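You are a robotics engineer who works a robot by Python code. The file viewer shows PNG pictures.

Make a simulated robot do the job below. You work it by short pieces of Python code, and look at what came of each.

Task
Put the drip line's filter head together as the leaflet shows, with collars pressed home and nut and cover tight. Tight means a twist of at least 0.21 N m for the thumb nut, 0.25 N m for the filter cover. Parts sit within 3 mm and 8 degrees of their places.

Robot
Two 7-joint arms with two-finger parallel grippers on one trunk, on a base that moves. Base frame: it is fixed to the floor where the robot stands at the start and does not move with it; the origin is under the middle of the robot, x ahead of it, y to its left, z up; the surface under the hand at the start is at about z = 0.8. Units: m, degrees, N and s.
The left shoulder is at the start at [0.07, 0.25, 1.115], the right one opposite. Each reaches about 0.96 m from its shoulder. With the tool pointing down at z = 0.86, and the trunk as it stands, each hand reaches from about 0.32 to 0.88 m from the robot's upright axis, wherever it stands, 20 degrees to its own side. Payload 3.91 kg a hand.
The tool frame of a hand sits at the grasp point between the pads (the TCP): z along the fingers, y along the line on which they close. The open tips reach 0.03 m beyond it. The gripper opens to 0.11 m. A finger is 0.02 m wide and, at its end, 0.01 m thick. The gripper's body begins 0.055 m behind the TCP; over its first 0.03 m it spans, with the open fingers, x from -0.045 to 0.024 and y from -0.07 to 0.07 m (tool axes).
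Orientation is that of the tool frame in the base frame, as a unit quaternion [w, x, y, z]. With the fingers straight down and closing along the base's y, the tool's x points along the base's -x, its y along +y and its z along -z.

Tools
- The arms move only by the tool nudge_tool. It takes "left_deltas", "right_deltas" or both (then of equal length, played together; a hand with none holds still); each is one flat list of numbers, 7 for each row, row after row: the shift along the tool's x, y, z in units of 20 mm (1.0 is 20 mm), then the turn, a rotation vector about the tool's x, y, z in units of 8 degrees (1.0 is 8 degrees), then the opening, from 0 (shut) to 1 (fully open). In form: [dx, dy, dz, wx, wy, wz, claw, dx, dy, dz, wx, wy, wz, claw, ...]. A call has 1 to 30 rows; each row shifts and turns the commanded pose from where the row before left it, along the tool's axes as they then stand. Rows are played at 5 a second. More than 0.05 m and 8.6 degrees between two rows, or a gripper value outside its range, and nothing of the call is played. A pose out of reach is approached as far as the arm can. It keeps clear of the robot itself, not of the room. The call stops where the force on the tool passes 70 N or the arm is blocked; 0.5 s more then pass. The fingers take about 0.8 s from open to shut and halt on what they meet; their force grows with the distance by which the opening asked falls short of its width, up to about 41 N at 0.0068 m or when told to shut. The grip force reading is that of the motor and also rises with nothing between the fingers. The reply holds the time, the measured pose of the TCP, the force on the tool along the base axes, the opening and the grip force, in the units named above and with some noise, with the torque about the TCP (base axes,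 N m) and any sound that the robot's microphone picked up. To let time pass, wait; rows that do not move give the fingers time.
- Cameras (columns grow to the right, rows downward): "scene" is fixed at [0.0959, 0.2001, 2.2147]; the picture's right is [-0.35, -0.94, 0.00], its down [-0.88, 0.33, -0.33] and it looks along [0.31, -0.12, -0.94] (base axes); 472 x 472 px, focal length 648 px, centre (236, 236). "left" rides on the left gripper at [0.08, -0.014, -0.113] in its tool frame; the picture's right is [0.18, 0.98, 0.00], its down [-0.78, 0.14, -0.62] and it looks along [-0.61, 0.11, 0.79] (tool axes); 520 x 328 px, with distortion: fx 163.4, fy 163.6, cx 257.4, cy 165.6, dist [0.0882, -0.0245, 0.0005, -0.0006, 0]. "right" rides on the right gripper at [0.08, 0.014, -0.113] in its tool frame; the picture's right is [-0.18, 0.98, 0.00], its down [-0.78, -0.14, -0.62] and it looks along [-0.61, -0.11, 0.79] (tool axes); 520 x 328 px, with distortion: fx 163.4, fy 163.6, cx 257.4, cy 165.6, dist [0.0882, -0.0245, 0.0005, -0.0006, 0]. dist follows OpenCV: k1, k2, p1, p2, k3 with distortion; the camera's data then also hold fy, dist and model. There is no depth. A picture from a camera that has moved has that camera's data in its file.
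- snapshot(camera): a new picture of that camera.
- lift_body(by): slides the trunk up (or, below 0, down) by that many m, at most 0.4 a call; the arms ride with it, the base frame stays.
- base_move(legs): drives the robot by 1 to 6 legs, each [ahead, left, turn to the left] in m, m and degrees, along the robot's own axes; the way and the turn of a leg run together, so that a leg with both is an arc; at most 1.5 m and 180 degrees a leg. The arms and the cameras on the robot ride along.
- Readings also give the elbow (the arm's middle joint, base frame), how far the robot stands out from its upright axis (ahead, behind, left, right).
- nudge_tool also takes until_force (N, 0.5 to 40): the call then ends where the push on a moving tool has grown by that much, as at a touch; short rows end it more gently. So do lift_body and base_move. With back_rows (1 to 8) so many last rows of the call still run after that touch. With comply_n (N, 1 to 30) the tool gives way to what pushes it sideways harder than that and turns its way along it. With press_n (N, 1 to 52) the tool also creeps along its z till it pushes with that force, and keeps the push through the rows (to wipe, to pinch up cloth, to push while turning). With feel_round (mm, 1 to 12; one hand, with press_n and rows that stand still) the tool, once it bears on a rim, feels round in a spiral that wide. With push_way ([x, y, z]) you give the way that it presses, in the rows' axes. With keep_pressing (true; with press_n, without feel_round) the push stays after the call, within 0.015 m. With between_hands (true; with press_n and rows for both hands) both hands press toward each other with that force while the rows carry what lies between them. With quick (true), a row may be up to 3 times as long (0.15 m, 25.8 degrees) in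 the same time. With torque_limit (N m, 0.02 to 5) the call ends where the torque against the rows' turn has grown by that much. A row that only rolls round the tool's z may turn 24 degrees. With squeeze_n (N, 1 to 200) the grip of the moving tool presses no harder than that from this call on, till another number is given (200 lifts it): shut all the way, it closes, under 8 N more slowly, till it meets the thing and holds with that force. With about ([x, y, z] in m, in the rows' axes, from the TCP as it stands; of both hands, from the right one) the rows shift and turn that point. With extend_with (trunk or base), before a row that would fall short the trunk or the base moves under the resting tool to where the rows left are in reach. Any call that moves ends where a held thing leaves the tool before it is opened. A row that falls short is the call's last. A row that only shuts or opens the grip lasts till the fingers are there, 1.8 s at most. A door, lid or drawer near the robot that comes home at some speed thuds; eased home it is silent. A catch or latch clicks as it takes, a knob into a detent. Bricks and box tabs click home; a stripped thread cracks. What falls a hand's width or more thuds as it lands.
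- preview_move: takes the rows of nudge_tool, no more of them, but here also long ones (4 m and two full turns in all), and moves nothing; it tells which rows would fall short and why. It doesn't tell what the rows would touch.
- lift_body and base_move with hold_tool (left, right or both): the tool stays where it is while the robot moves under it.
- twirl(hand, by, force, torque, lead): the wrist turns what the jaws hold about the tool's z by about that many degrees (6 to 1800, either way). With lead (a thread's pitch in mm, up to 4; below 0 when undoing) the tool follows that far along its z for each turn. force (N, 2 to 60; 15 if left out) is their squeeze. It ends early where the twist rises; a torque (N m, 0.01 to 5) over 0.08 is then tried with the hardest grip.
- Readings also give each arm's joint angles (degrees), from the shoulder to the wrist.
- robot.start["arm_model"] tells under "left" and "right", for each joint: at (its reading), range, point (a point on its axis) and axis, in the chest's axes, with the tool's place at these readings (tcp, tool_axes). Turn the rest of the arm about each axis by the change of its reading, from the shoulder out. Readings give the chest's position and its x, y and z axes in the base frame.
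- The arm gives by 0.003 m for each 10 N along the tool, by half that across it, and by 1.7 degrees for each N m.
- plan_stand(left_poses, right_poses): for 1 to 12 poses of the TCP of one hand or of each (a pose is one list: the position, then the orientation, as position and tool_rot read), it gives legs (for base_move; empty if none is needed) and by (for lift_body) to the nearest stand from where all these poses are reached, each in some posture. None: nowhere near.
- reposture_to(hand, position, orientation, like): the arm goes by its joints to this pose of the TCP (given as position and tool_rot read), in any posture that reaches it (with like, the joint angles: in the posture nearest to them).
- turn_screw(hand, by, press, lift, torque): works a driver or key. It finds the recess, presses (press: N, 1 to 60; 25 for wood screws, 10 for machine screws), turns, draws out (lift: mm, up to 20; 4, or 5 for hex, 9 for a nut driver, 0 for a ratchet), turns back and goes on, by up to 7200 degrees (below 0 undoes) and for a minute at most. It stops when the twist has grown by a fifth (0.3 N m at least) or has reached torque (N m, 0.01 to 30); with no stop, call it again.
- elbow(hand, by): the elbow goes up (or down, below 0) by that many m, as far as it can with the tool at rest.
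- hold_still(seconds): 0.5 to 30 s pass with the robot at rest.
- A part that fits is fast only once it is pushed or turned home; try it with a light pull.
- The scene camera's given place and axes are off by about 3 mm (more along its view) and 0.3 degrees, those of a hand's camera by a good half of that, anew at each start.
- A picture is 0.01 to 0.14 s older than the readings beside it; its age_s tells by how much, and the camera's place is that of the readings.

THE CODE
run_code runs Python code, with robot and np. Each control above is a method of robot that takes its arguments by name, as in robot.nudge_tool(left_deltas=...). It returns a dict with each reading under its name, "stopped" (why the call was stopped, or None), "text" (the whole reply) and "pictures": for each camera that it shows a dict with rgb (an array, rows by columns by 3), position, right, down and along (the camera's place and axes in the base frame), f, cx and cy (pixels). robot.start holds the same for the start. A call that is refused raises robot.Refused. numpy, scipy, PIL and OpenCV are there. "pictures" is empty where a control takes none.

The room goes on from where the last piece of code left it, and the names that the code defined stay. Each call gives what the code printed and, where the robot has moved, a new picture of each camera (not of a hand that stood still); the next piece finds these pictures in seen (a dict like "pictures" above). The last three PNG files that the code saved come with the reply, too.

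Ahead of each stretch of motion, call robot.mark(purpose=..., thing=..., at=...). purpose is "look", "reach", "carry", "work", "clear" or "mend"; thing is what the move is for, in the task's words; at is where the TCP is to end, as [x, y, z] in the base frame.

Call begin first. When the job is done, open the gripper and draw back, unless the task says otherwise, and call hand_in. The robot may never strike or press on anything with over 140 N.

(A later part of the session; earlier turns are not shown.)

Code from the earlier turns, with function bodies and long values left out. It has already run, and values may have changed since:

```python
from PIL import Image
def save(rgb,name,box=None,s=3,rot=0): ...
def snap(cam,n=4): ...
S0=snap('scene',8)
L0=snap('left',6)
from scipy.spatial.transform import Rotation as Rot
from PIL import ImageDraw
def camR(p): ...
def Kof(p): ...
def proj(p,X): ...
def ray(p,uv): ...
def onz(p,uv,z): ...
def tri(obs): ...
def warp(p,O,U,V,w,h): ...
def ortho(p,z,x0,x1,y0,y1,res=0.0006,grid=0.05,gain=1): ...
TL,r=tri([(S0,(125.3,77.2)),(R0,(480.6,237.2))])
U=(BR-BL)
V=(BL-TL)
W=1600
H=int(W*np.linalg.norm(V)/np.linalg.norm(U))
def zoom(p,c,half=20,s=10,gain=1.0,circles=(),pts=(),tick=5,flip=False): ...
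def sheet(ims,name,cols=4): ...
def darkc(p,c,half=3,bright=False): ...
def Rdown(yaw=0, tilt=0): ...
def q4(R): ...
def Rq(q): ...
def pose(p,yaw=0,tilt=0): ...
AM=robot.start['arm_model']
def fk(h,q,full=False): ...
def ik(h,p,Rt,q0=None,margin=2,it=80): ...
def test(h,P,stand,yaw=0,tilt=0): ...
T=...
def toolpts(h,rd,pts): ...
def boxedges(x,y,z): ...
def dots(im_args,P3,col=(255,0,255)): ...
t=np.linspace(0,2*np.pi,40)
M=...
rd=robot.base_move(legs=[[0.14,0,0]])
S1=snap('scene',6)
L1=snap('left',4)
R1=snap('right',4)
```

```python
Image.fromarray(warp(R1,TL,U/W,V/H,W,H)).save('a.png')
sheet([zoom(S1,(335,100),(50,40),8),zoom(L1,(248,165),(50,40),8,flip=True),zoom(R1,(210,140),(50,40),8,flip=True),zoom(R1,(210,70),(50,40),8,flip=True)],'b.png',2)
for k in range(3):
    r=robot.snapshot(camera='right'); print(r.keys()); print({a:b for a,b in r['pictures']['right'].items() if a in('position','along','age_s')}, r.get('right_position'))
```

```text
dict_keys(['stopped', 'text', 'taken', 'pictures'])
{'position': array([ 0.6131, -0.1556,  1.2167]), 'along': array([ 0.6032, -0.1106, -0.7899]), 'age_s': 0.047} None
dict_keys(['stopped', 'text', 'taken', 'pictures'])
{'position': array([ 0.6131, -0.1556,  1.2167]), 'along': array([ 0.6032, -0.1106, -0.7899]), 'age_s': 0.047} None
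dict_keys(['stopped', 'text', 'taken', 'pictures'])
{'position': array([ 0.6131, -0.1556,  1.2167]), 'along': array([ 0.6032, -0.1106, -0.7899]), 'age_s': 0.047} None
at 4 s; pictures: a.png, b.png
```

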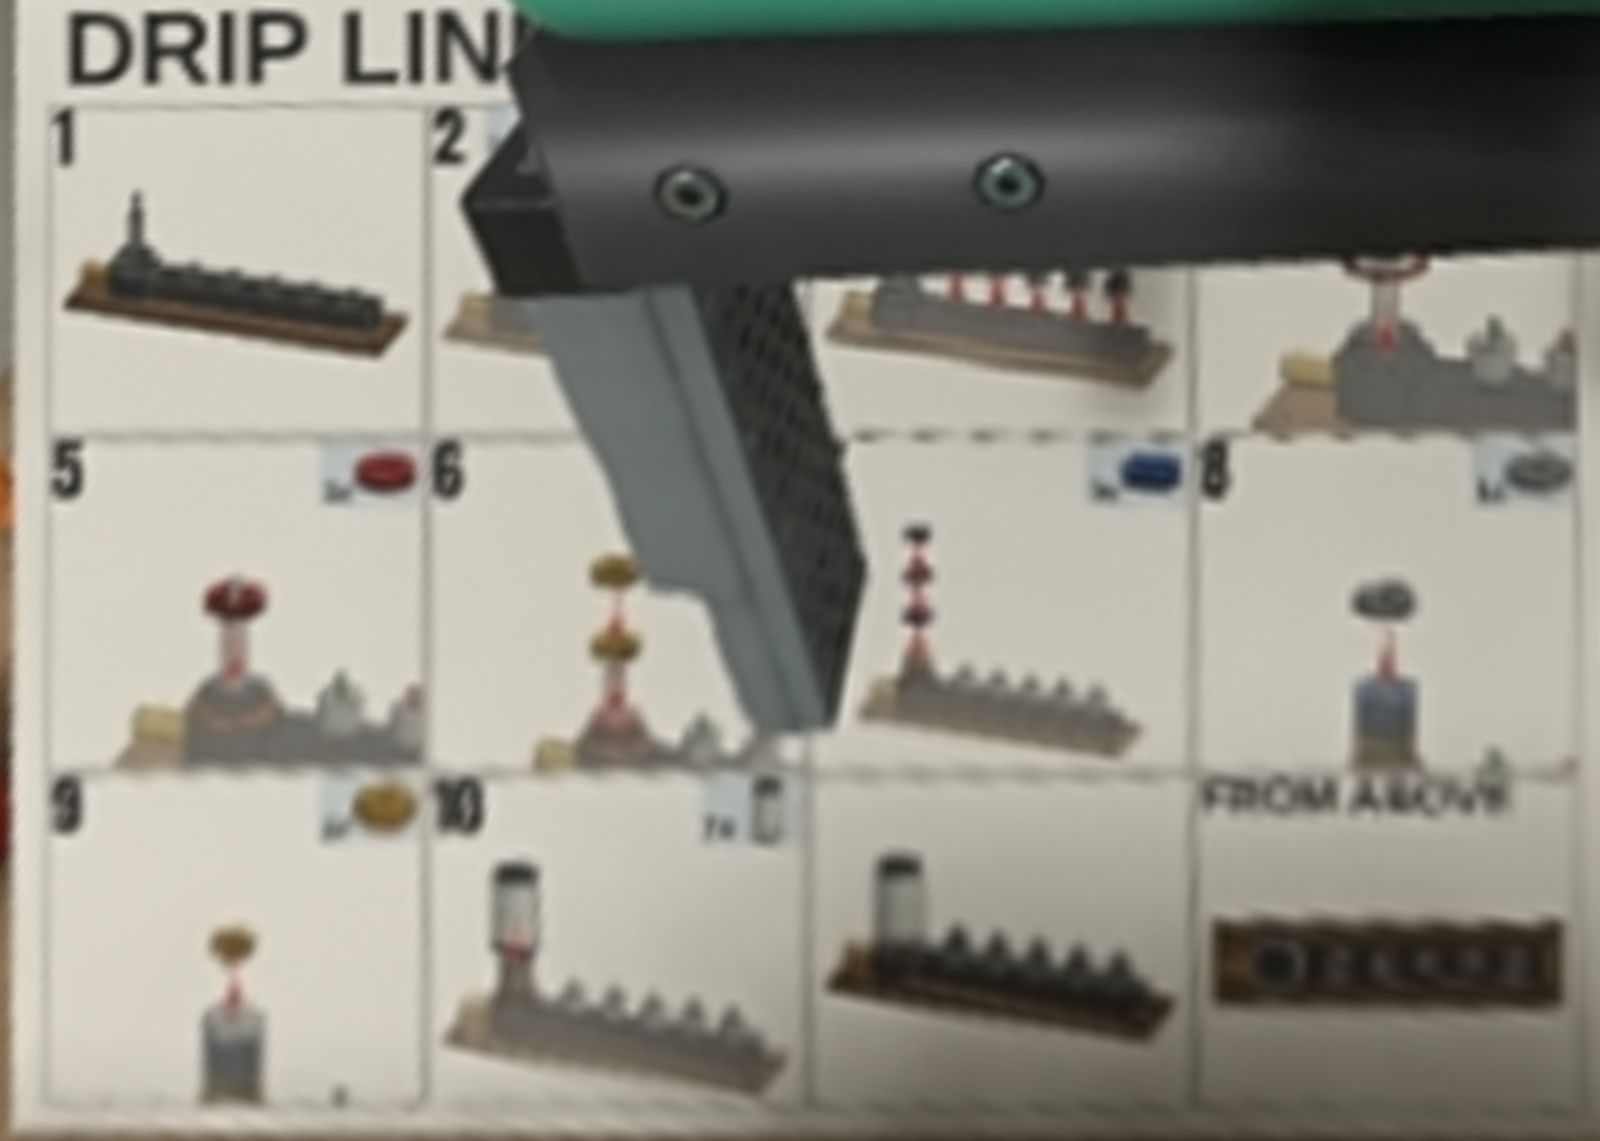

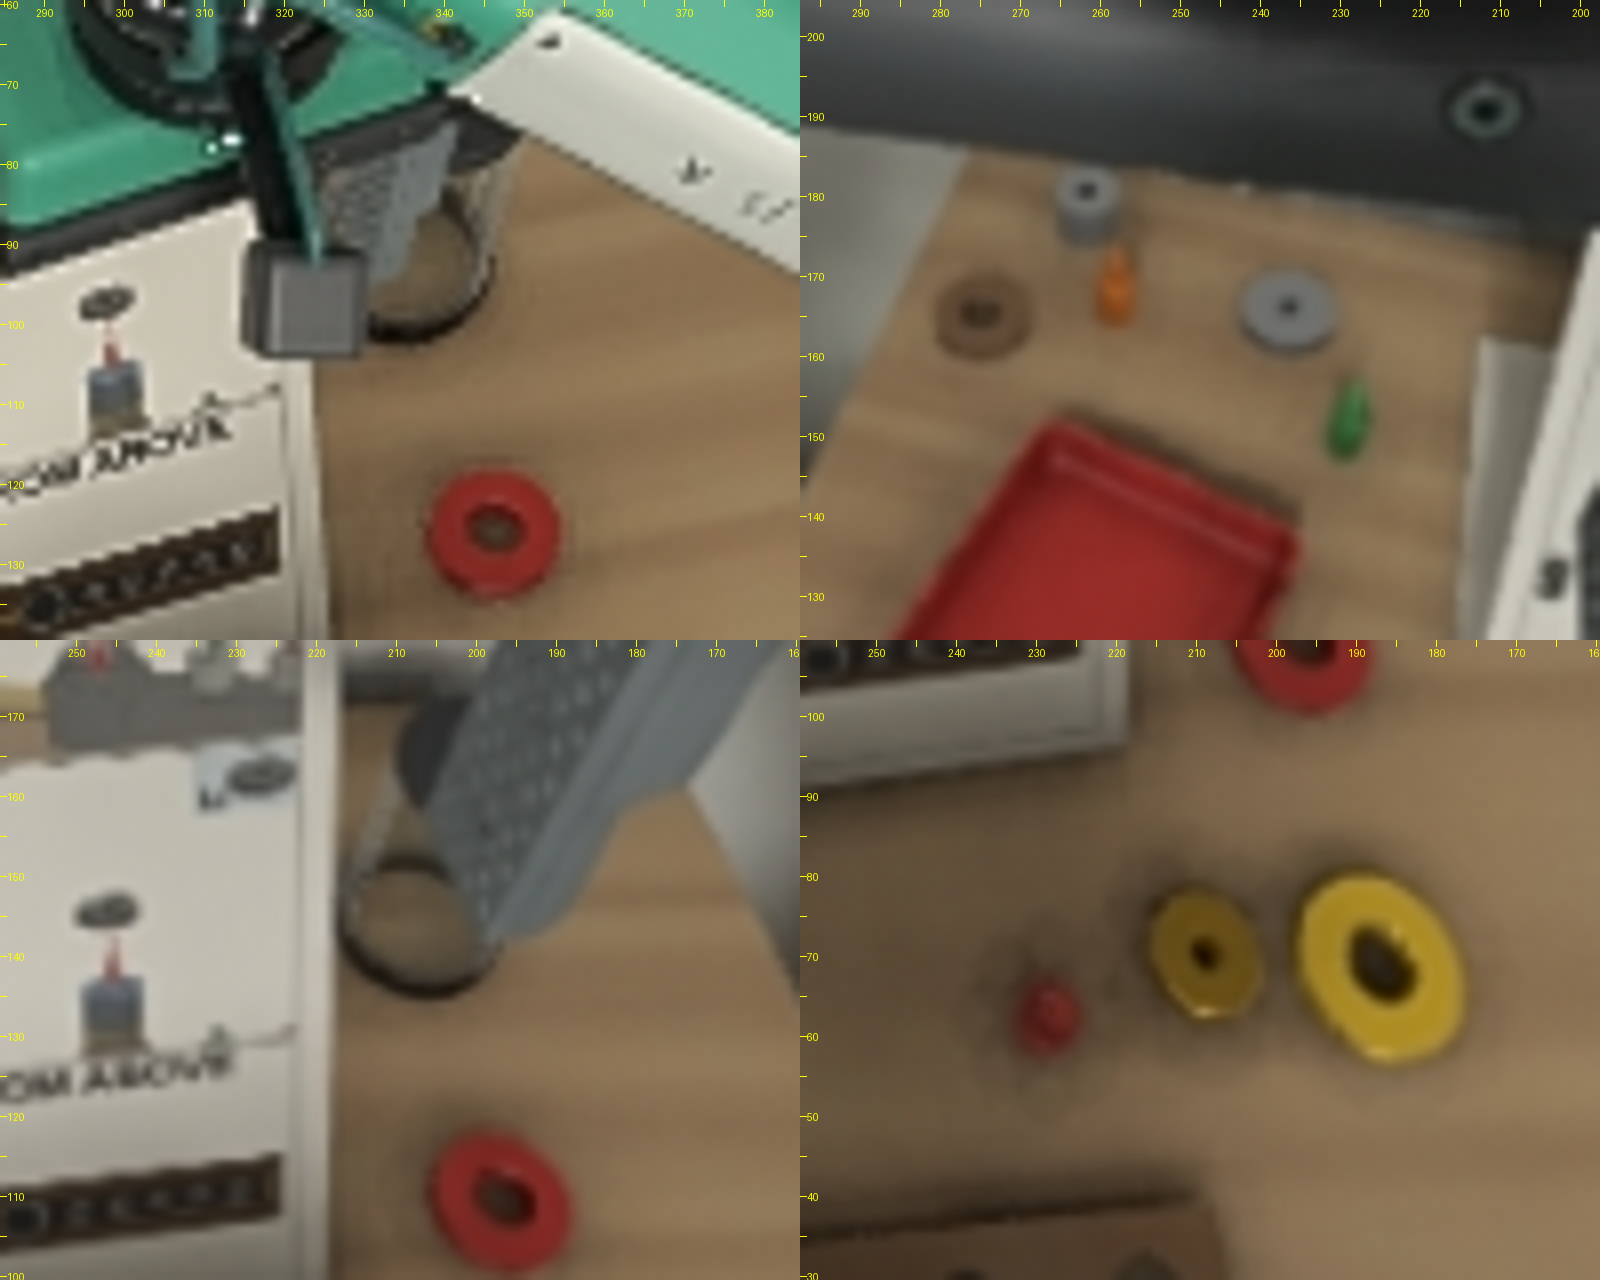

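```python
from scipy.spatial.transform import Slerp
LOG=[]; ST={}
for h in ('left','right'):
    ST[h]=dict(p=np.array(rd[h+'_position']),R=Rq(rd[h+'_tool_rot']),g=0.11,n=1)
def yt(R):
    z=R.apply([0,0,1]); y=R.apply([0,1,0]); yaw=np.degrees(np.arctan2(-y[0],y[1]))
    f=np.array([np.cos(np.radians(yaw)),np.sin(np.radians(yaw)),0])
    return round(yaw,1),round(np.degrees(np.arctan2(z@f,-z[2])),1),round(np.degrees(np.arcsin(y[2])),1)
def brief(r,h):
    s=f"{h}: t={r['time_s']} p={r[h+'_position']} est={ST[h]['p'].round(4)} ytr={[float(a) for a in yt(Rq(r[h+'_tool_rot']))]} F={r[h+'_wrist_force']} T={r[h+'_ft_torque']} w={r[h+'_gripper_width']} gf={r[h+'_finger_force']} q={r[h+'_joint angles']}"
    known=('time_s','left_','right_','trunk travel','robot x','stands out','chest ','stops so far')
    extra=[l for l in r['text'].split('\n') if not l.startswith(known) or 'mean' in l]
    print(s); 
    if extra: print('   ',' | '.join(extra))
def path(h,wps,v=0.04,acc=0.014,w=7.0,rnd=0.03,vend=None):
    """wps: list of (p,R or None,g or None). Rounded corners, eased ends. Returns list of (p,R,g)."""
    s=ST[h]; Ps=[s['p']]; Rs=[s['R']]; Gs=[s['g']]
    for p,R,g in wps:
        Ps.append(np.array(p,float)); Rs.append(Rs[-1] if R is None else R); Gs.append(Gs[-1] if g is None else g)
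    Ps=np.array(Ps)
    L=[max(np.linalg.norm(Ps[i+1]-Ps[i]),np.degrees((Rs[i].inv()*Rs[i+1]).magnitude())/w*v,1e-4) for i in range(len(Ps)-1)]
    S=np.r_[0,np.cumsum(L)]; sl=Slerp(S,Rot.concatenate(Rs))
    lin=lambda u:np.array([np.interp(u,S,Ps[:,k]) for k in range(3)])
    def at(u):
        for i in range(1,len(S)-1):
            r=min(rnd,L[i-1]*0.5,L[i]*0.5)
            if abs(u-S[i])<r:
                t=(u-S[i]+r)/(2*r); return (1-t)**2*lin(S[i]-r)+2*t*(1-t)*Ps[i]+t*t*lin(S[i]+r)
        return lin(u)
    n=1
    while True:
        k=np.arange(n); st=np.minimum(v,np.minimum(acc*(k+0.7),(vend or acc*0.5)+acc*0.8*(n-1-k)))
        if st.sum()>=S[-1]: break
        n+=1
    us=np.minimum(np.cumsum(st)*S[-1]/st.sum(),S[-1]); us[-1]=S[-1]
    return [(at(u),sl(u),float(np.interp(u,S,Gs))) for u in us]
def rows_of(h,pts):
    p,R=ST[h]['p'],ST[h]['R']; out=[]
    for p2,R2,g in pts:
        out+=list(R.inv().apply(p2-p)/0.02)+list(np.degrees((R.inv()*R2).as_rotvec())/8)+[min(1,max(0,g/0.11))]; p,R=p2,R2
    return [float(a) for a in out]
def update(h,r,last,free=True):
    s=ST[h]; pm=np.array(r[h+'_position']); Rm=Rq(r[h+'_tool_rot'])
    LOG.append((h,None if last is None else last[0].copy(),pm,r))
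    if last is not None: s['g']=last[2]
    if last is None or r['stopped'] or not free or np.linalg.norm(pm-last[0])>0.004:
        s['p'],s['R'],s['n']=pm,Rm,1
    else:
        if np.linalg.norm(last[0]-s['p'])>0.15: s['n']=min(s['n'],2)
        s['n']=min(s['n']+1,5); k=1/s['n']
        s['p']=last[0]+k*(pm-last[0]); s['R']=last[1]*Rot.from_rotvec(k*(last[1].inv()*Rm).as_rotvec())
def play(h,pts,quiet=False,free=True,**kw):
    global rd
    assert len(pts)<=30,len(pts)
    rd=robot.nudge_tool(**{h+'_deltas':rows_of(h,pts)},**kw); update(h,rd,pts[-1],free)
    if not quiet or rd['stopped']: brief(rd,h)
    return rd
def go(h,wps,quiet=False,tail=0,pk={},**kw):
    pts=path(h,wps,**pk); pts+=[pts[-1]]*tail
    return play(h,pts,quiet,**kw)
def prev(h,wps,pk={}):
    pts=path(h,wps,**pk); print(len(pts),'rows;',robot.preview_move(**{h+'_deltas':rows_of(h,pts)})['text'])
PICS={}
def look(h,name,n=3):
    p=snap(h,n); p['tcp']=np.array(rd[h+'_position']); p['Rt']=Rq(rd[h+'_tool_rot']); p['est']=ST[h]['p'].copy(); p['Re']=ST[h]['R']; p['hand']=h; p['w']=rd[h+'_gripper_width']
    PICS[name]=p; return p
wp=[([0.511,-0.223,0.915],Rdown(-4.5),0.036)]
prev('right',wp)
robot.mark(purpose="reach",thing="blue dripper",at=[0.511,-0.223,0.915])
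go('right',wp)
p=look('right','b1')
save(p['rgb'],'a.png',(100,0,520,230),3.8,180)
```

```text
10 rows; every row is in reach
right: t=5.0 p=[0.668, -0.1769, 1.0746] est=[ 0.668  -0.1769  1.0746] ytr=[-0.6, 0.0, -0.3] F=[0.6, 0.2, -0.3] T=[0.01, -0.02, 0.01] w=0.081 gf=0.1 q=[93.6, 34.5, -72.1, 91.8, -86.6, 110.0, -121.1]
    right joints allow a turn about the tool's z of: [290.0, -50.0] | the right forearm leant on something, up to 22 N | stopped in row 4 (right hand): the arm was blocked; the commanded pose is now the measured one
at 5 s; pictures: scene, right, a.png
```

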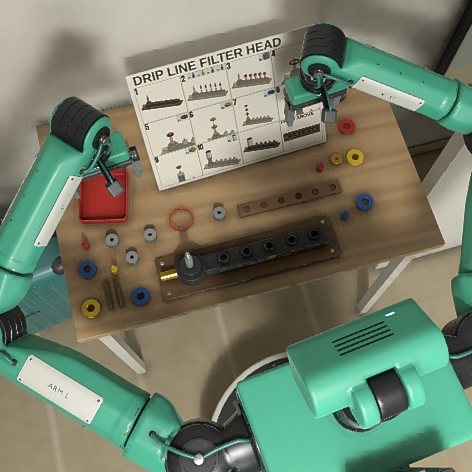

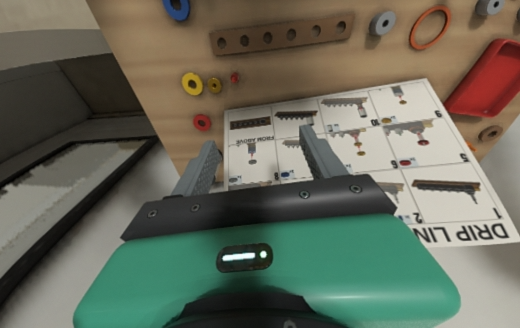

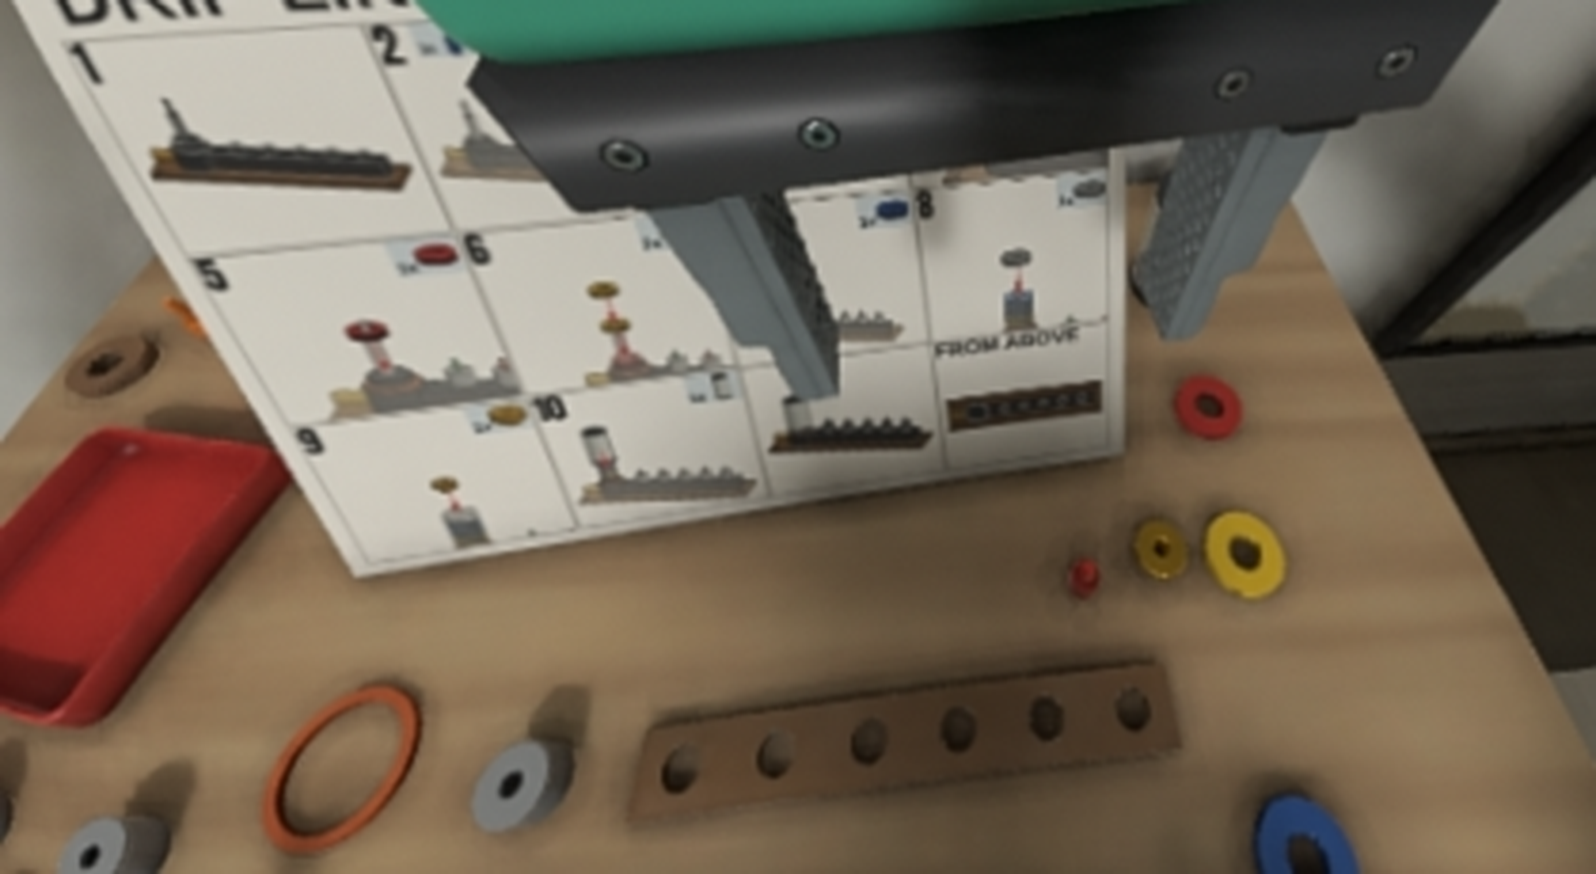

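```python
print(rd['text'])
S2=snap('scene',6)
def gam(a,g=0.6): return 255*(np.clip(np.asarray(a,float),0,255)/255)**g
save(gam(S2['rgb']),'a.png',(272,0,472,330),4)
save(gam(p['rgb']),'b.png',(0,0,260,328),4,180)
save(gam(S0['rgb']),'c.png',(272,0,472,330),4)
```

```text
time_s: 5.0
left_position: [0.6458, 0.2507, 1.1267]
left_tool_rot: [-0.002, 0.0, 1.0, 0.0]
left_wrist_force: [0.5, 0.0, -0.1]
left_ft_torque: [-0.03, -0.01, 0.01]
left_gripper_width: 0.1101
left_finger_force: 0.1
left_joint angles: [97.2, 42.9, -69.1, 94.1, -82.3, 115.1, -126.1]
left_elbow: [0.4277, 0.5102, 1.159]
right_position: [0.668, -0.1769, 1.0746]
right_tool_rot: [0.0, 0.005, 1.0, -0.003]
right_wrist_force: [0.6, 0.2, -0.3]
right_ft_torque: [0.01, -0.02, 0.01]
right_gripper_width: 0.081
right_finger_force: 0.1
right_joint angles: [93.6, 34.5, -72.1, 91.8, -86.6, 110.0, -121.1]
right_elbow: [0.4635, -0.4589, 1.1419]
right joints allow a turn about the tool's z of: [290.0, -50.0]
the right forearm leant on something, up to 22 N
trunk travel left (down, up): [-0.549, 0.391]
robot x, y, heading: [0.0553, -0.0005, -0.4]
stands out: [0.668, 0.29, 0.592, 0.543]
chest position: [0.061, -0.0006, 1.1141]
chest axes: [[1.0, -0.0001, -0.0044], [0.0001, 1.0, -0.0003], [0.0044, 0.0003, 1.0]]
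stops so far: 2
stopped in row 4 (right hand): the arm was blocked; the commanded pose is now the measured one
at 5 s; pictures: a.png, b.png, c.png
```

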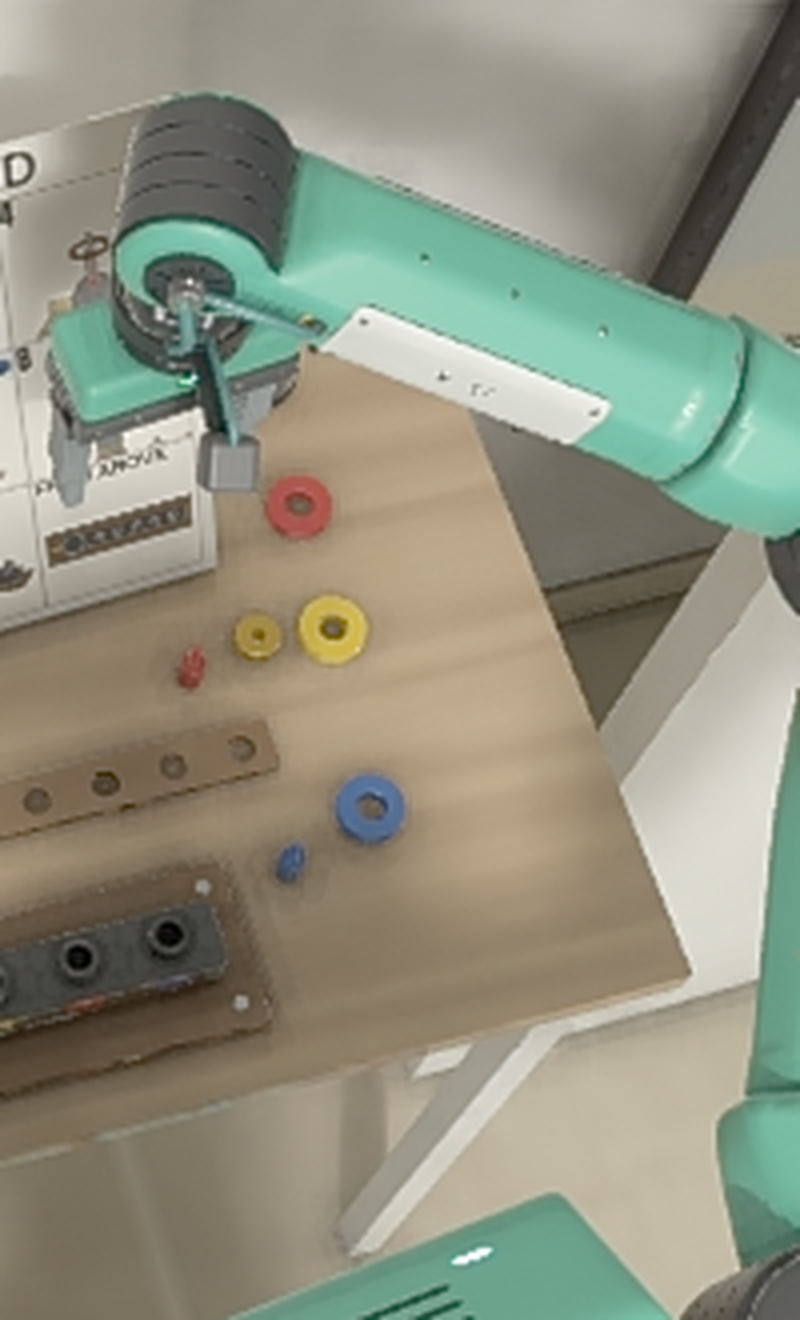

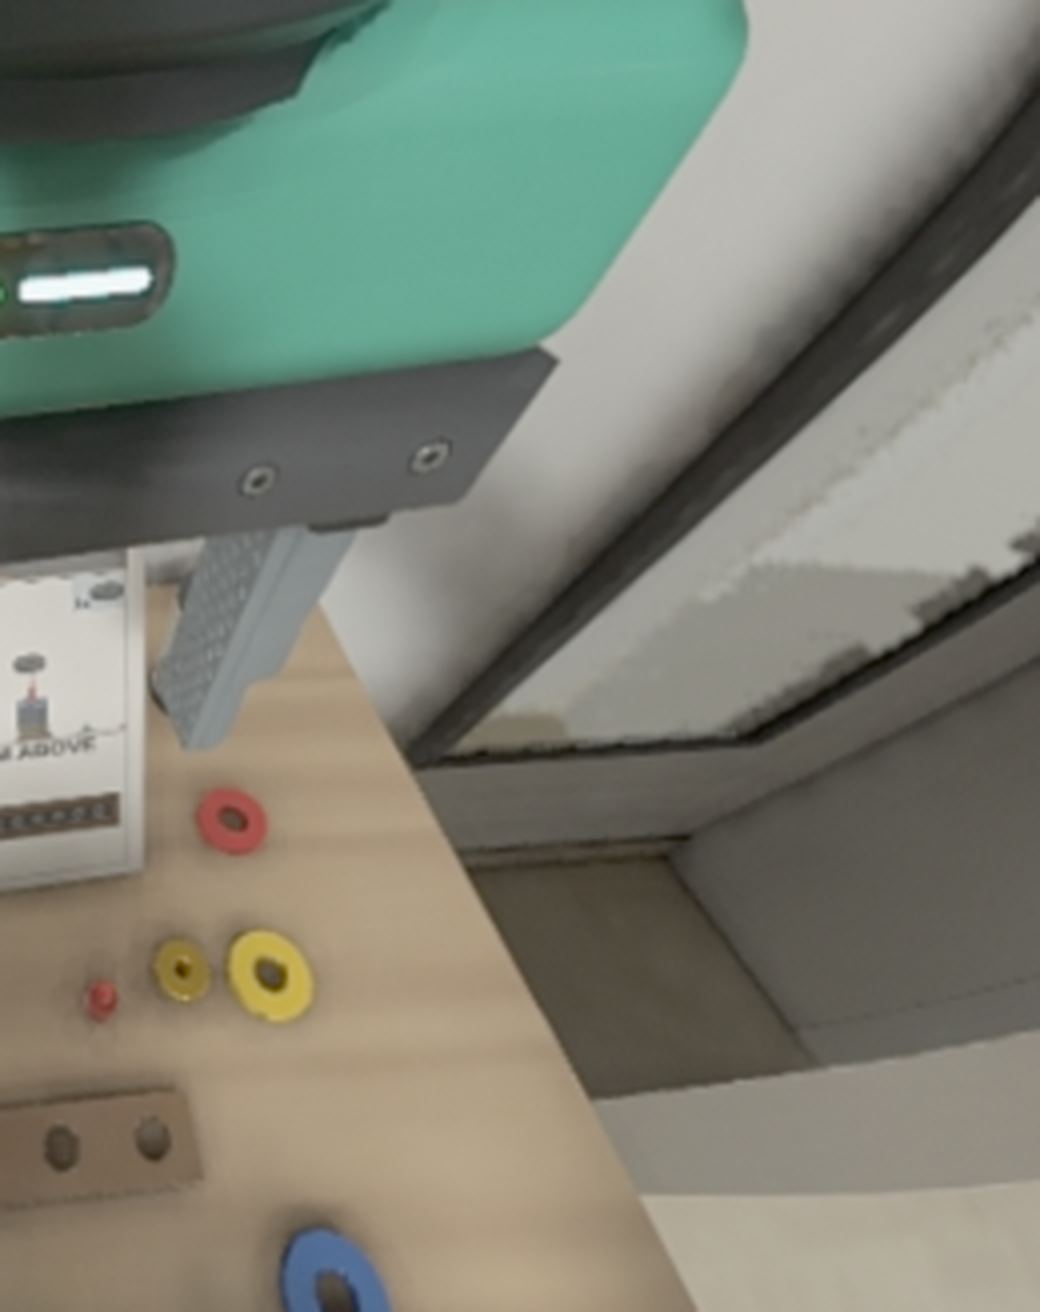

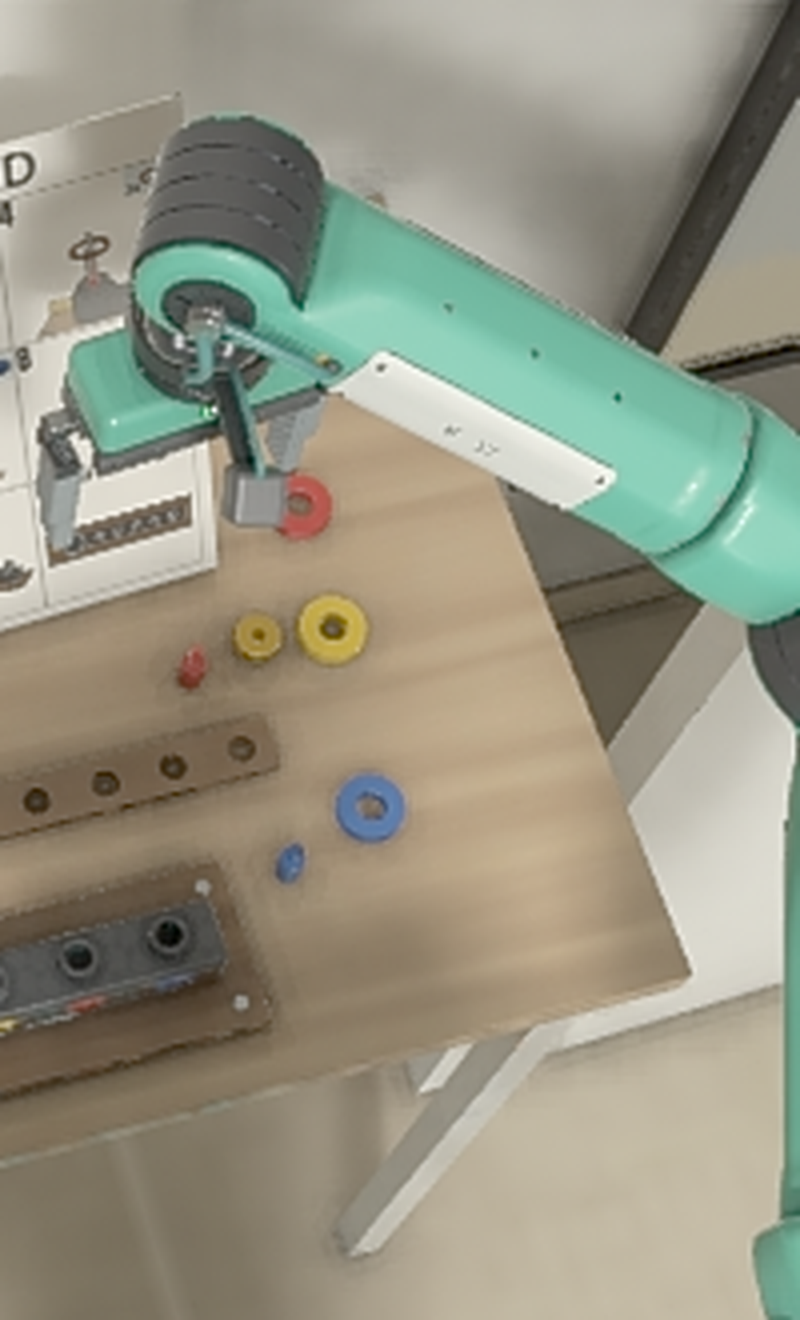

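```python
def vedge(obs):
    A=[];b=[]
    for p_,uv in obs:
        d=ray(p_,uv); n=np.array([-d[1],d[0]]); n/=np.linalg.norm(n); A.append(n); b.append(n@p_['position'][:2])
    X=np.linalg.lstsq(np.array(A),np.array(b),rcond=None)[0]; return X,np.array(A)@X-b
print('A',vedge([(S2,(422,182)),(S2,(455.3,132.5)),(p,(112,53)),(p,(0,70.5))]))
print('B',vedge([(S2,(427.5,195.5)),(S2,(467,146)),(p,(99.5,29.3)),(p,(0,32.5))]))
print('floor line',onz(S2,(272+415/4,1078/4),0),onz(S2,(272+757/4,985/4),0))
save(gam(L0['rgb'],0.8),'a.png',(260,0,520,328),4,180)
save(gam(L1['rgb'],0.8),'b.png',(260,0,520,328),4,180)
save(gam(S2['rgb'],0.7),'c.png',(0,60,240,472),3.3)
```

```text
A (array([ 0.5672, -0.4922]), array([-0.0003,  0.0003, -0.0004,  0.0004]))
B (array([ 0.5262, -0.4916]), array([-0.0033,  0.0033, -0.0003,  0.0003]))
floor line [ 0.524  -0.4904  0.    ] [ 0.4954 -0.8145  0.    ]
at 5 s; pictures: a.png, b.png, c.png
```

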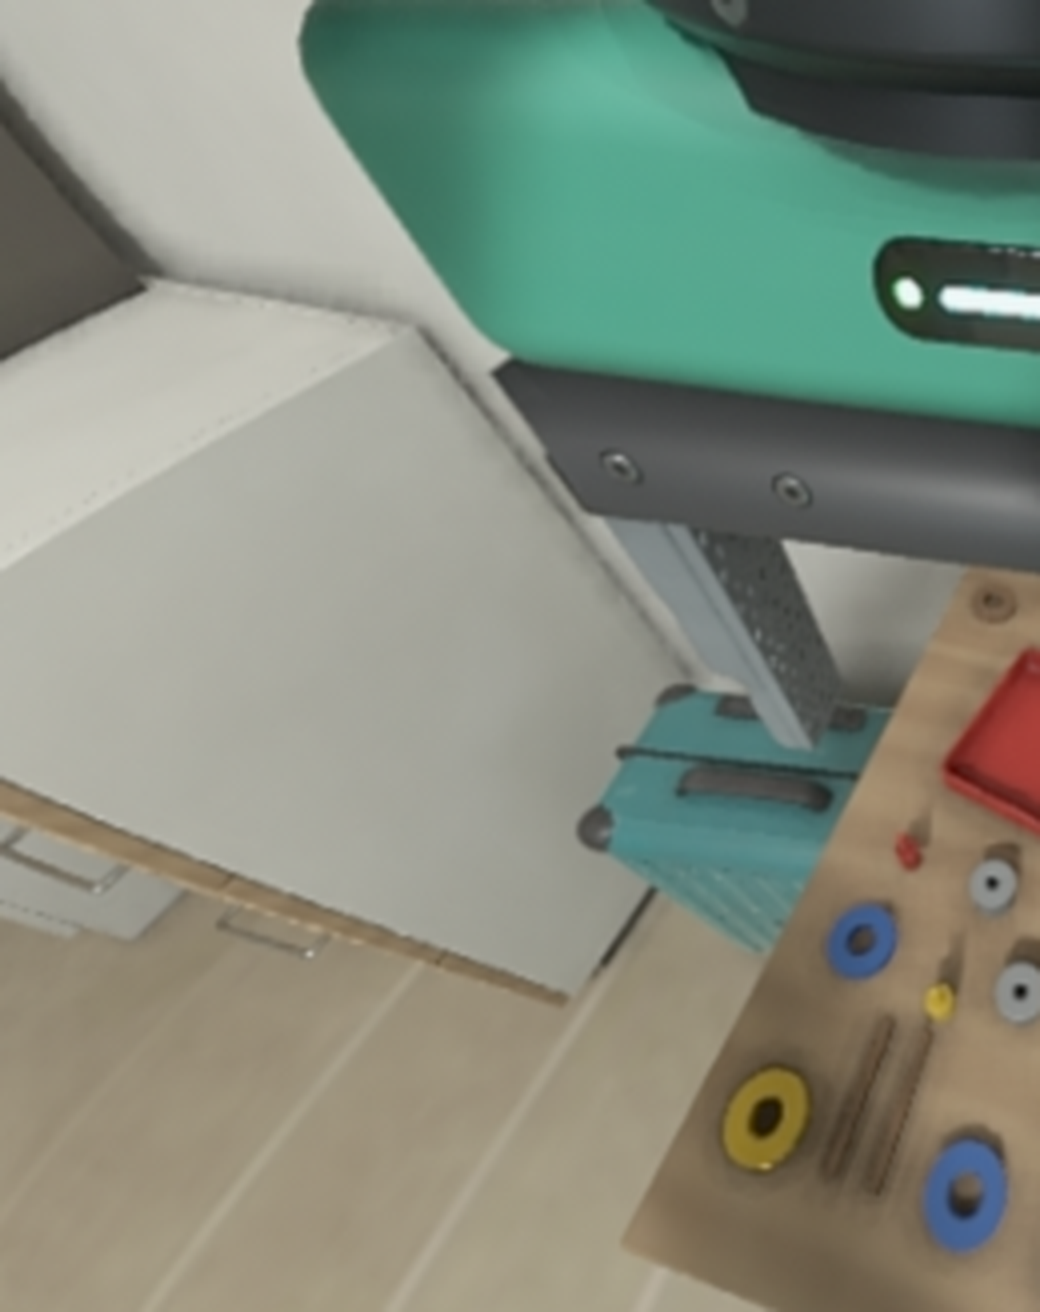

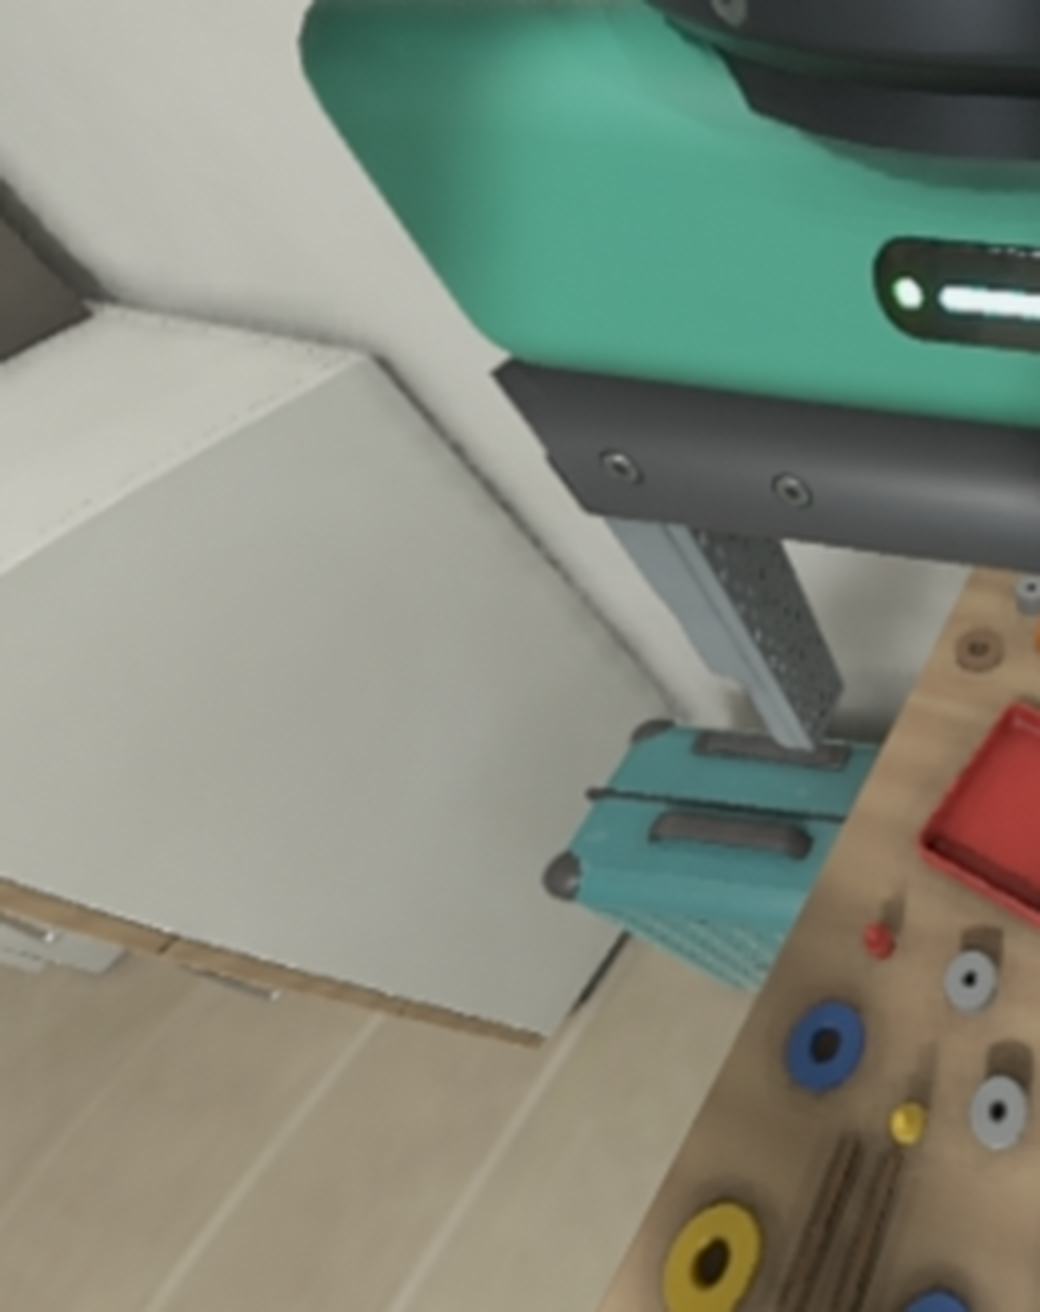

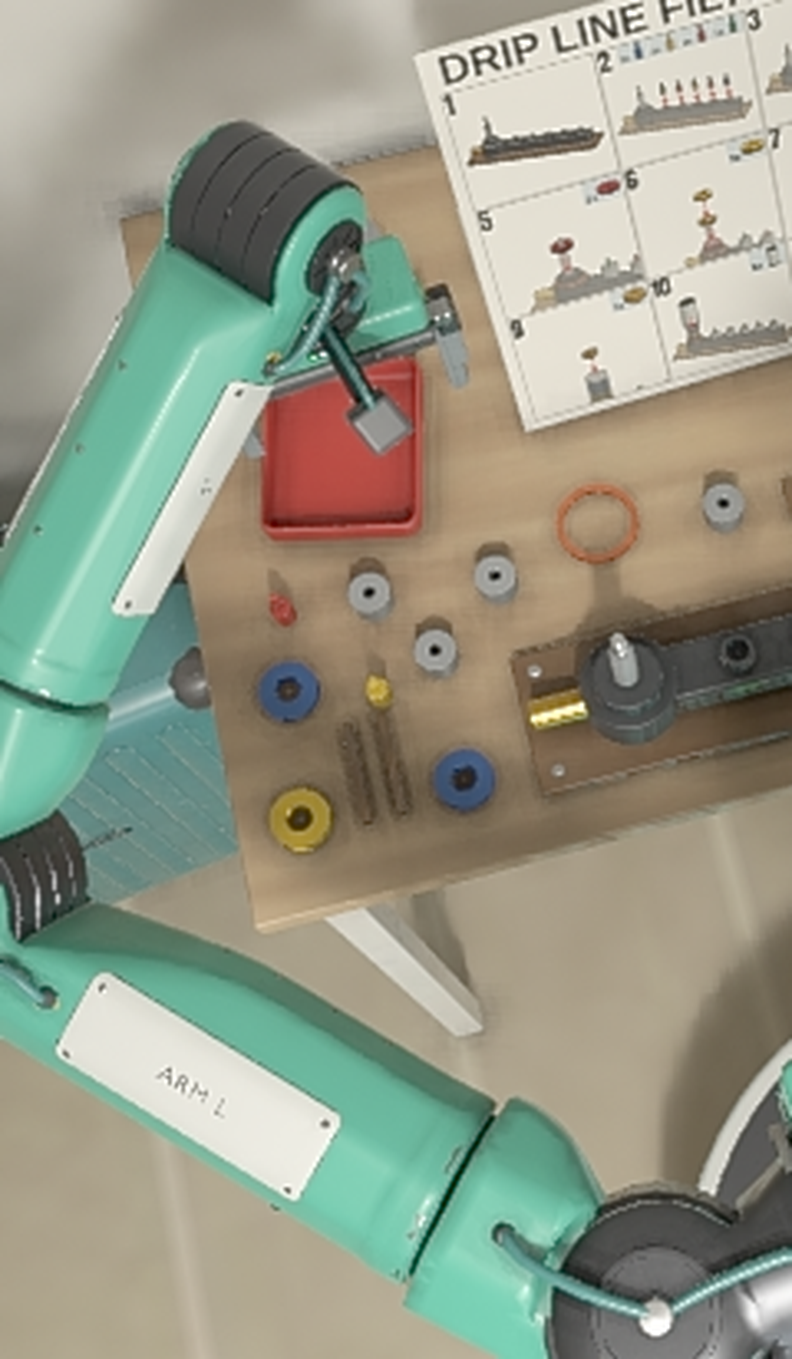

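```python
f=lambda X,Y:(520-X/4-0.5,328-Y/4-0.5)
print('cab bottom front',*tri([(L0,f(567,1000)),(L1,f(543,1043))]))
print('cab top back',*tri([(L0,f(415,325)),(L1,f(372,352))]))
print('cab floor',onz(L0,f(655,888),0),onz(L0,f(603,965),0),'wall/floor',onz(L0,f(720,688),0),onz(L1,f(720,722),0),onz(L0,f(880,705),0))
print('table back corner',onz(S0,(37,125.5),0.8),onz(S0,(130,104),0.8))
def segd(a,b,c):
    t=np.clip((c-a)@(b-a)/((b-a)@(b-a)),0,1); return np.linalg.norm(a+t*(b-a)-c)
DOOR=[np.array(c) for c in [(0.526,-0.492),(0.567,-0.492),(0.521,-0.55),(0.516,-0.6),(0.51,-0.66)]]
def door_clear(sh,el,wr): return min(min(segd(sh[:2],el[:2],c),segd(el[:2],wr[:2],c)) for c in DOOR)
def world(pts,st):
    return Rot.from_euler('z',st[2],degrees=True).apply(pts)+[st[0]+0.004,st[1],1.115+st[3]]
q=rd['right_joint angles']; pts=world(fk('right',q,True)[2],(0.056,0,0,0)); print('now',pts[3],door_clear(pts[1],pts[3],pts[5]))
TR=[([0.511,-0.223,0.84],-10),([0.487,-0.135,0.9],-10),([0.645,-0.216,0.84],-10),([0.726,-0.325,0.83],-10),([0.726,-0.325,0.92],-10),([0.643,-0.31,0.83],-10),([0.643,-0.31,0.92],-10),([0.529,-0.285,0.83],-10),([0.822,-0.338,0.91],-10),([0.822,-0.338,1.0],-10),([0.51,0.153,0.89],0),([0.51,0.153,1.08],0)]
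TLf=[([0.956,0.324,0.835],10),([0.917,0.23,0.83],10),([0.51,0.153,0.99],0),([0.509,0.39,0.83],0),([0.509,0.39,0.9],0),([0.498,0.278,0.83],0),([0.498,0.278,0.9],0),([0.487,-0.135,0.9],-10)]
for st in [(0.095,0.13,-11,0),(0.1,0.17,-10,0)]:
    print(st)
    for Pp,yw in TR:
        q,e,pts=test('right',Pp,st,yw); pts=world(pts,st); print('  R',Pp,np.round(q),round(e,3),pts[3].round(2),'door',round(door_clear(pts[1],pts[3],pts[5]),3))
    for Pp,yw in TLf:
        q,e,pts=test('left',Pp,st,yw); pts=world(pts,st); print('  L',Pp,np.round(q),round(e,3),pts[3].round(2))
```

```text
cab bottom front [ 0.5987  1.0565 -0.0015] [array([-0.4 , -0.03]), array([0.41, 0.06])]
cab top back [1.1403 1.0841 0.8435] [array([-0.15, -0.1 ]), array([0.14, 0.11])]
cab floor [0.7843 1.0198 0.    ] [0.6546 1.0332 0.    ] wall/floor [1.2124 1.1218 0.    ] [1.1897 1.074  0.    ] [1.2312 0.7557 0.    ]
table back corner [0.9962 0.3844 0.8   ] [0.9735 0.1526 0.8   ]
now [ 0.4644 -0.4612  1.1445] 0.0681909913164663
(0.095, 0.13, -11, 0)
  R [0.511, -0.223, 0.84] [  81.   59.  -94.  121. -100.   83. -119.] 0.0 [ 0.27 -0.5   1.08] door 0.19
  R [0.487, -0.135, 0.9] [  92.   50.  -98.  128.  -92.   84. -103.] 0.0 [ 0.33 -0.47  1.13] door 0.189
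  R [0.645, -0.216, 0.84] [  85.   44.  -97.   96.  -94.   81. -128.] 0.0 [ 0.36 -0.44  1.09] door 0.141
  R [0.726, -0.325, 0.83] [  84.   41.  -95.   71.  -92.   80. -150.] 0.0 [ 0.38 -0.43  1.08] door 0.103
  R [0.726, -0.325, 0.92] [  93.   42.  -96.   73.  -87.   87. -150.] 0.0 [ 0.37 -0.43  1.13] door 0.1
  R [0.643, -0.31, 0.83] [  83.   51.  -94.   91.  -95.   80. -140.] 0.0 [ 0.32 -0.47  1.08] door 0.111
  R [0.643, -0.31, 0.92] [  93.   52.  -96.   93.  -88.   87. -140.] 0.0 [ 0.31 -0.48  1.13] door 0.11
  R [0.529, -0.285, 0.83] [  78.   63.  -91.  114. -100.   82. -130.] 0.0 [ 0.24 -0.51  1.07] door 0.163
  R [0.822, -0.338, 0.91] [  90.   25.  -93.   40.  -87.   88. -166.] 0.0 [ 0.45 -0.34  1.11] door 0.148
  R [0.822, -0.338, 1.0] [  97.   24.  -95.   38.  -84.   94. -167.] 0.0 [ 0.45 -0.34  1.16] door 0.153
  R [0.51, 0.153, 0.89] [  96.    4. -101.  108.  -87.   78.  -88.] 0.0 [ 0.51 -0.21  1.16] door 0.284
  R [0.51, 0.153, 1.08] [118.   5. -94. 104. -63.  83. -95.] 0.0 [ 0.46 -0.21  1.3 ] door 0.288
  L [0.956, 0.324, 0.835] [  83.   23.  -91.   31.  -90.   83. -151.] 0.0 [0.6  0.43 1.07]
  L [0.917, 0.23, 0.83] [  83.   22.  -93.   46.  -90.   82. -135.] 0.0 [0.6  0.42 1.07]
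  L [0.51, 0.153, 0.99] [108.  36. -98. 129. -77.  83. -78.] 0.0 [0.57 0.52 1.22]
  L [0.509, 0.39, 0.83] [  63.   79.  -81.  138. -106.   82. -110.] 0.0 [0.37 0.73 1.08]
  L [0.509, 0.39, 0.9] [  75.   81.  -80.  140.  -95.   89. -110.] 0.0 [0.37 0.73 1.1 ]
  L [0.498, 0.278, 0.83] [  77.   59.  -95.  138. -107.   84.  -88.] 0.0 [0.49 0.65 1.06]
  L [0.498, 0.278, 0.9] [ 90.  59. -96. 140. -94.  86. -88.] 0.0 [0.49 0.65 1.11]
  L [0.487, -0.135, 0.9] [ 96.  -7. -99.  91. -84.  80. -82.] 0.0 [0.58 0.22 1.15]
(0.1, 0.17, -10, 0)
  R [0.511, -0.223, 0.84] [  78.   66.  -90.  120. -100.   83. -125.] 0.0 [ 0.24 -0.47  1.08] door 0.209
  R [0.487, -0.135, 0.9] [  90.   58.  -95.  129.  -93.   86. -108.] 0.0 [ 0.29 -0.45  1.12] door 0.219
  R [0.645, -0.216, 0.84] [  84.   50.  -95.   97.  -95.   81. -133.] 0.0 [ 0.34 -0.42  1.09] door 0.161
  R [0.726, -0.325, 0.83] [  83.   45.  -94.   70.  -92.   81. -155.] 0.0 [ 0.37 -0.4   1.08] door 0.12
  R [0.726, -0.325, 0.92] [  92.   46.  -95.   72.  -87.   87. -154.] 0.0 [ 0.37 -0.41  1.13] door 0.118
  R [0.643, -0.31, 0.83] [  82.   56.  -93.   90.  -95.   81. -145.] 0.0 [ 0.3  -0.44  1.08] door 0.126
  R [0.643, -0.31, 0.92] [  92.   57.  -94.   92.  -89.   88. -145.] 0.0 [ 0.3  -0.45  1.12] door 0.125
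  R [0.529, -0.285, 0.83] [  75.   69.  -87.  113.  -99.   82. -136.] 0.0 [ 0.22 -0.48  1.07] door 0.175
  R [0.822, -0.338, 0.91] [  89.   28.  -93.   38.  -88.   88. -170.] 0.0 [ 0.45 -0.32  1.11] door 0.168
  R [0.822, -0.338, 1.0] [  95.   28.  -89.   37.  -90.   96. -170.] 0.003 [ 0.45 -0.32  1.15] door 0.17
  R [0.51, 0.153, 0.89] [  96.   11. -102.  114.  -88.   78.  -88.] 0.0 [ 0.5  -0.21  1.16] door 0.284
  R [0.51, 0.153, 1.08] [118.  12. -94. 109. -63.  83. -96.] 0.0 [ 0.46 -0.21  1.3 ] door 0.288
  L [0.956, 0.324, 0.835] [  83.   18.  -91.   30.  -90.   83. -148.] 0.0 [0.61 0.44 1.07]
  L [0.917, 0.23, 0.83] [  83.   16.  -94.   42.  -90.   82. -134.] 0.0 [0.61 0.43 1.07]
  L [0.51, 0.153, 0.99] [108.  28. -98. 124. -76.  81. -76.] 0.0 [0.58 0.51 1.23]
  L [0.509, 0.39, 0.83] [  70.   71.  -88.  138. -107.   84. -102.] 0.0 [0.42 0.75 1.06]
  L [0.509, 0.39, 0.9] [  83.   72.  -88.  140.  -95.   89. -101.] 0.0 [0.42 0.75 1.1 ]
  L [0.498, 0.278, 0.83] [  81.   49.  -99.  136. -106.   83.  -82.] 0.0 [0.53 0.64 1.07]
  L [0.498, 0.278, 0.9] [ 93.  50. -99. 138. -94.  84. -82.] 0.0 [0.53 0.65 1.13]
  L [0.487, -0.135, 0.9] [ 94. -14. -98.  82. -84.  81. -84.] 0.0 [0.57 0.22 1.14]
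at 5 s; pictures: none, as the robot has not moved
```

```python
robot.mark(purpose="mend",thing="stand clear of the panel, with all parts in reach",at=[0.67,-0.136,1.075])
rd=robot.base_move(legs=[[0.030,0.153,-10.5]])
print(rd['text'])
for h in ('left','right'): update(h,rd,None)
ST['right']['g']=0.081
S3=snap('scene',6); L2=look('left','L2'); R2=look('right','R2')
```

```text
time_s: 6.8
left_position: [0.7253, 0.2877, 1.1268]
left_tool_rot: [-0.002, 0.092, 0.996, 0.0]
left_wrist_force: [-0.2, 0.6, -0.4]
left_ft_torque: [0.02, -0.02, 0.0]
left_gripper_width: 0.1101
left_finger_force: 0.0
left_joint angles: [97.2, 42.9, -69.2, 94.1, -82.3, 115.1, -126.1]
left_elbow: [0.5568, 0.5815, 1.1626]
right_position: [0.6701, -0.1357, 1.0764]
right_tool_rot: [0.0, 0.099, 0.995, -0.004]
right_wrist_force: [-0.2, -0.8, 1.1]
right_ft_torque: [0.01, -0.01, 0.0]
right_gripper_width: 0.081
right_finger_force: 0.1
right_joint angles: [93.6, 34.5, -72.1, 91.8, -86.6, 110.0, -121.1]
right_elbow: [0.4166, -0.3763, 1.1419]
trunk travel left (down, up): [-0.55, 0.39]
robot x, y, heading: [0.0982, 0.1495, -10.7]
stands out: [0.668, 0.29, 0.593, 0.542]
chest position: [0.1033, 0.1507, 1.1141]
chest axes: [[0.983, -0.1834, -0.0045], [0.1834, 0.983, -0.001], [0.0046, 0.0002, 1.0]]
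stops so far: 2
at 7 s; pictures: scene, right, left
```

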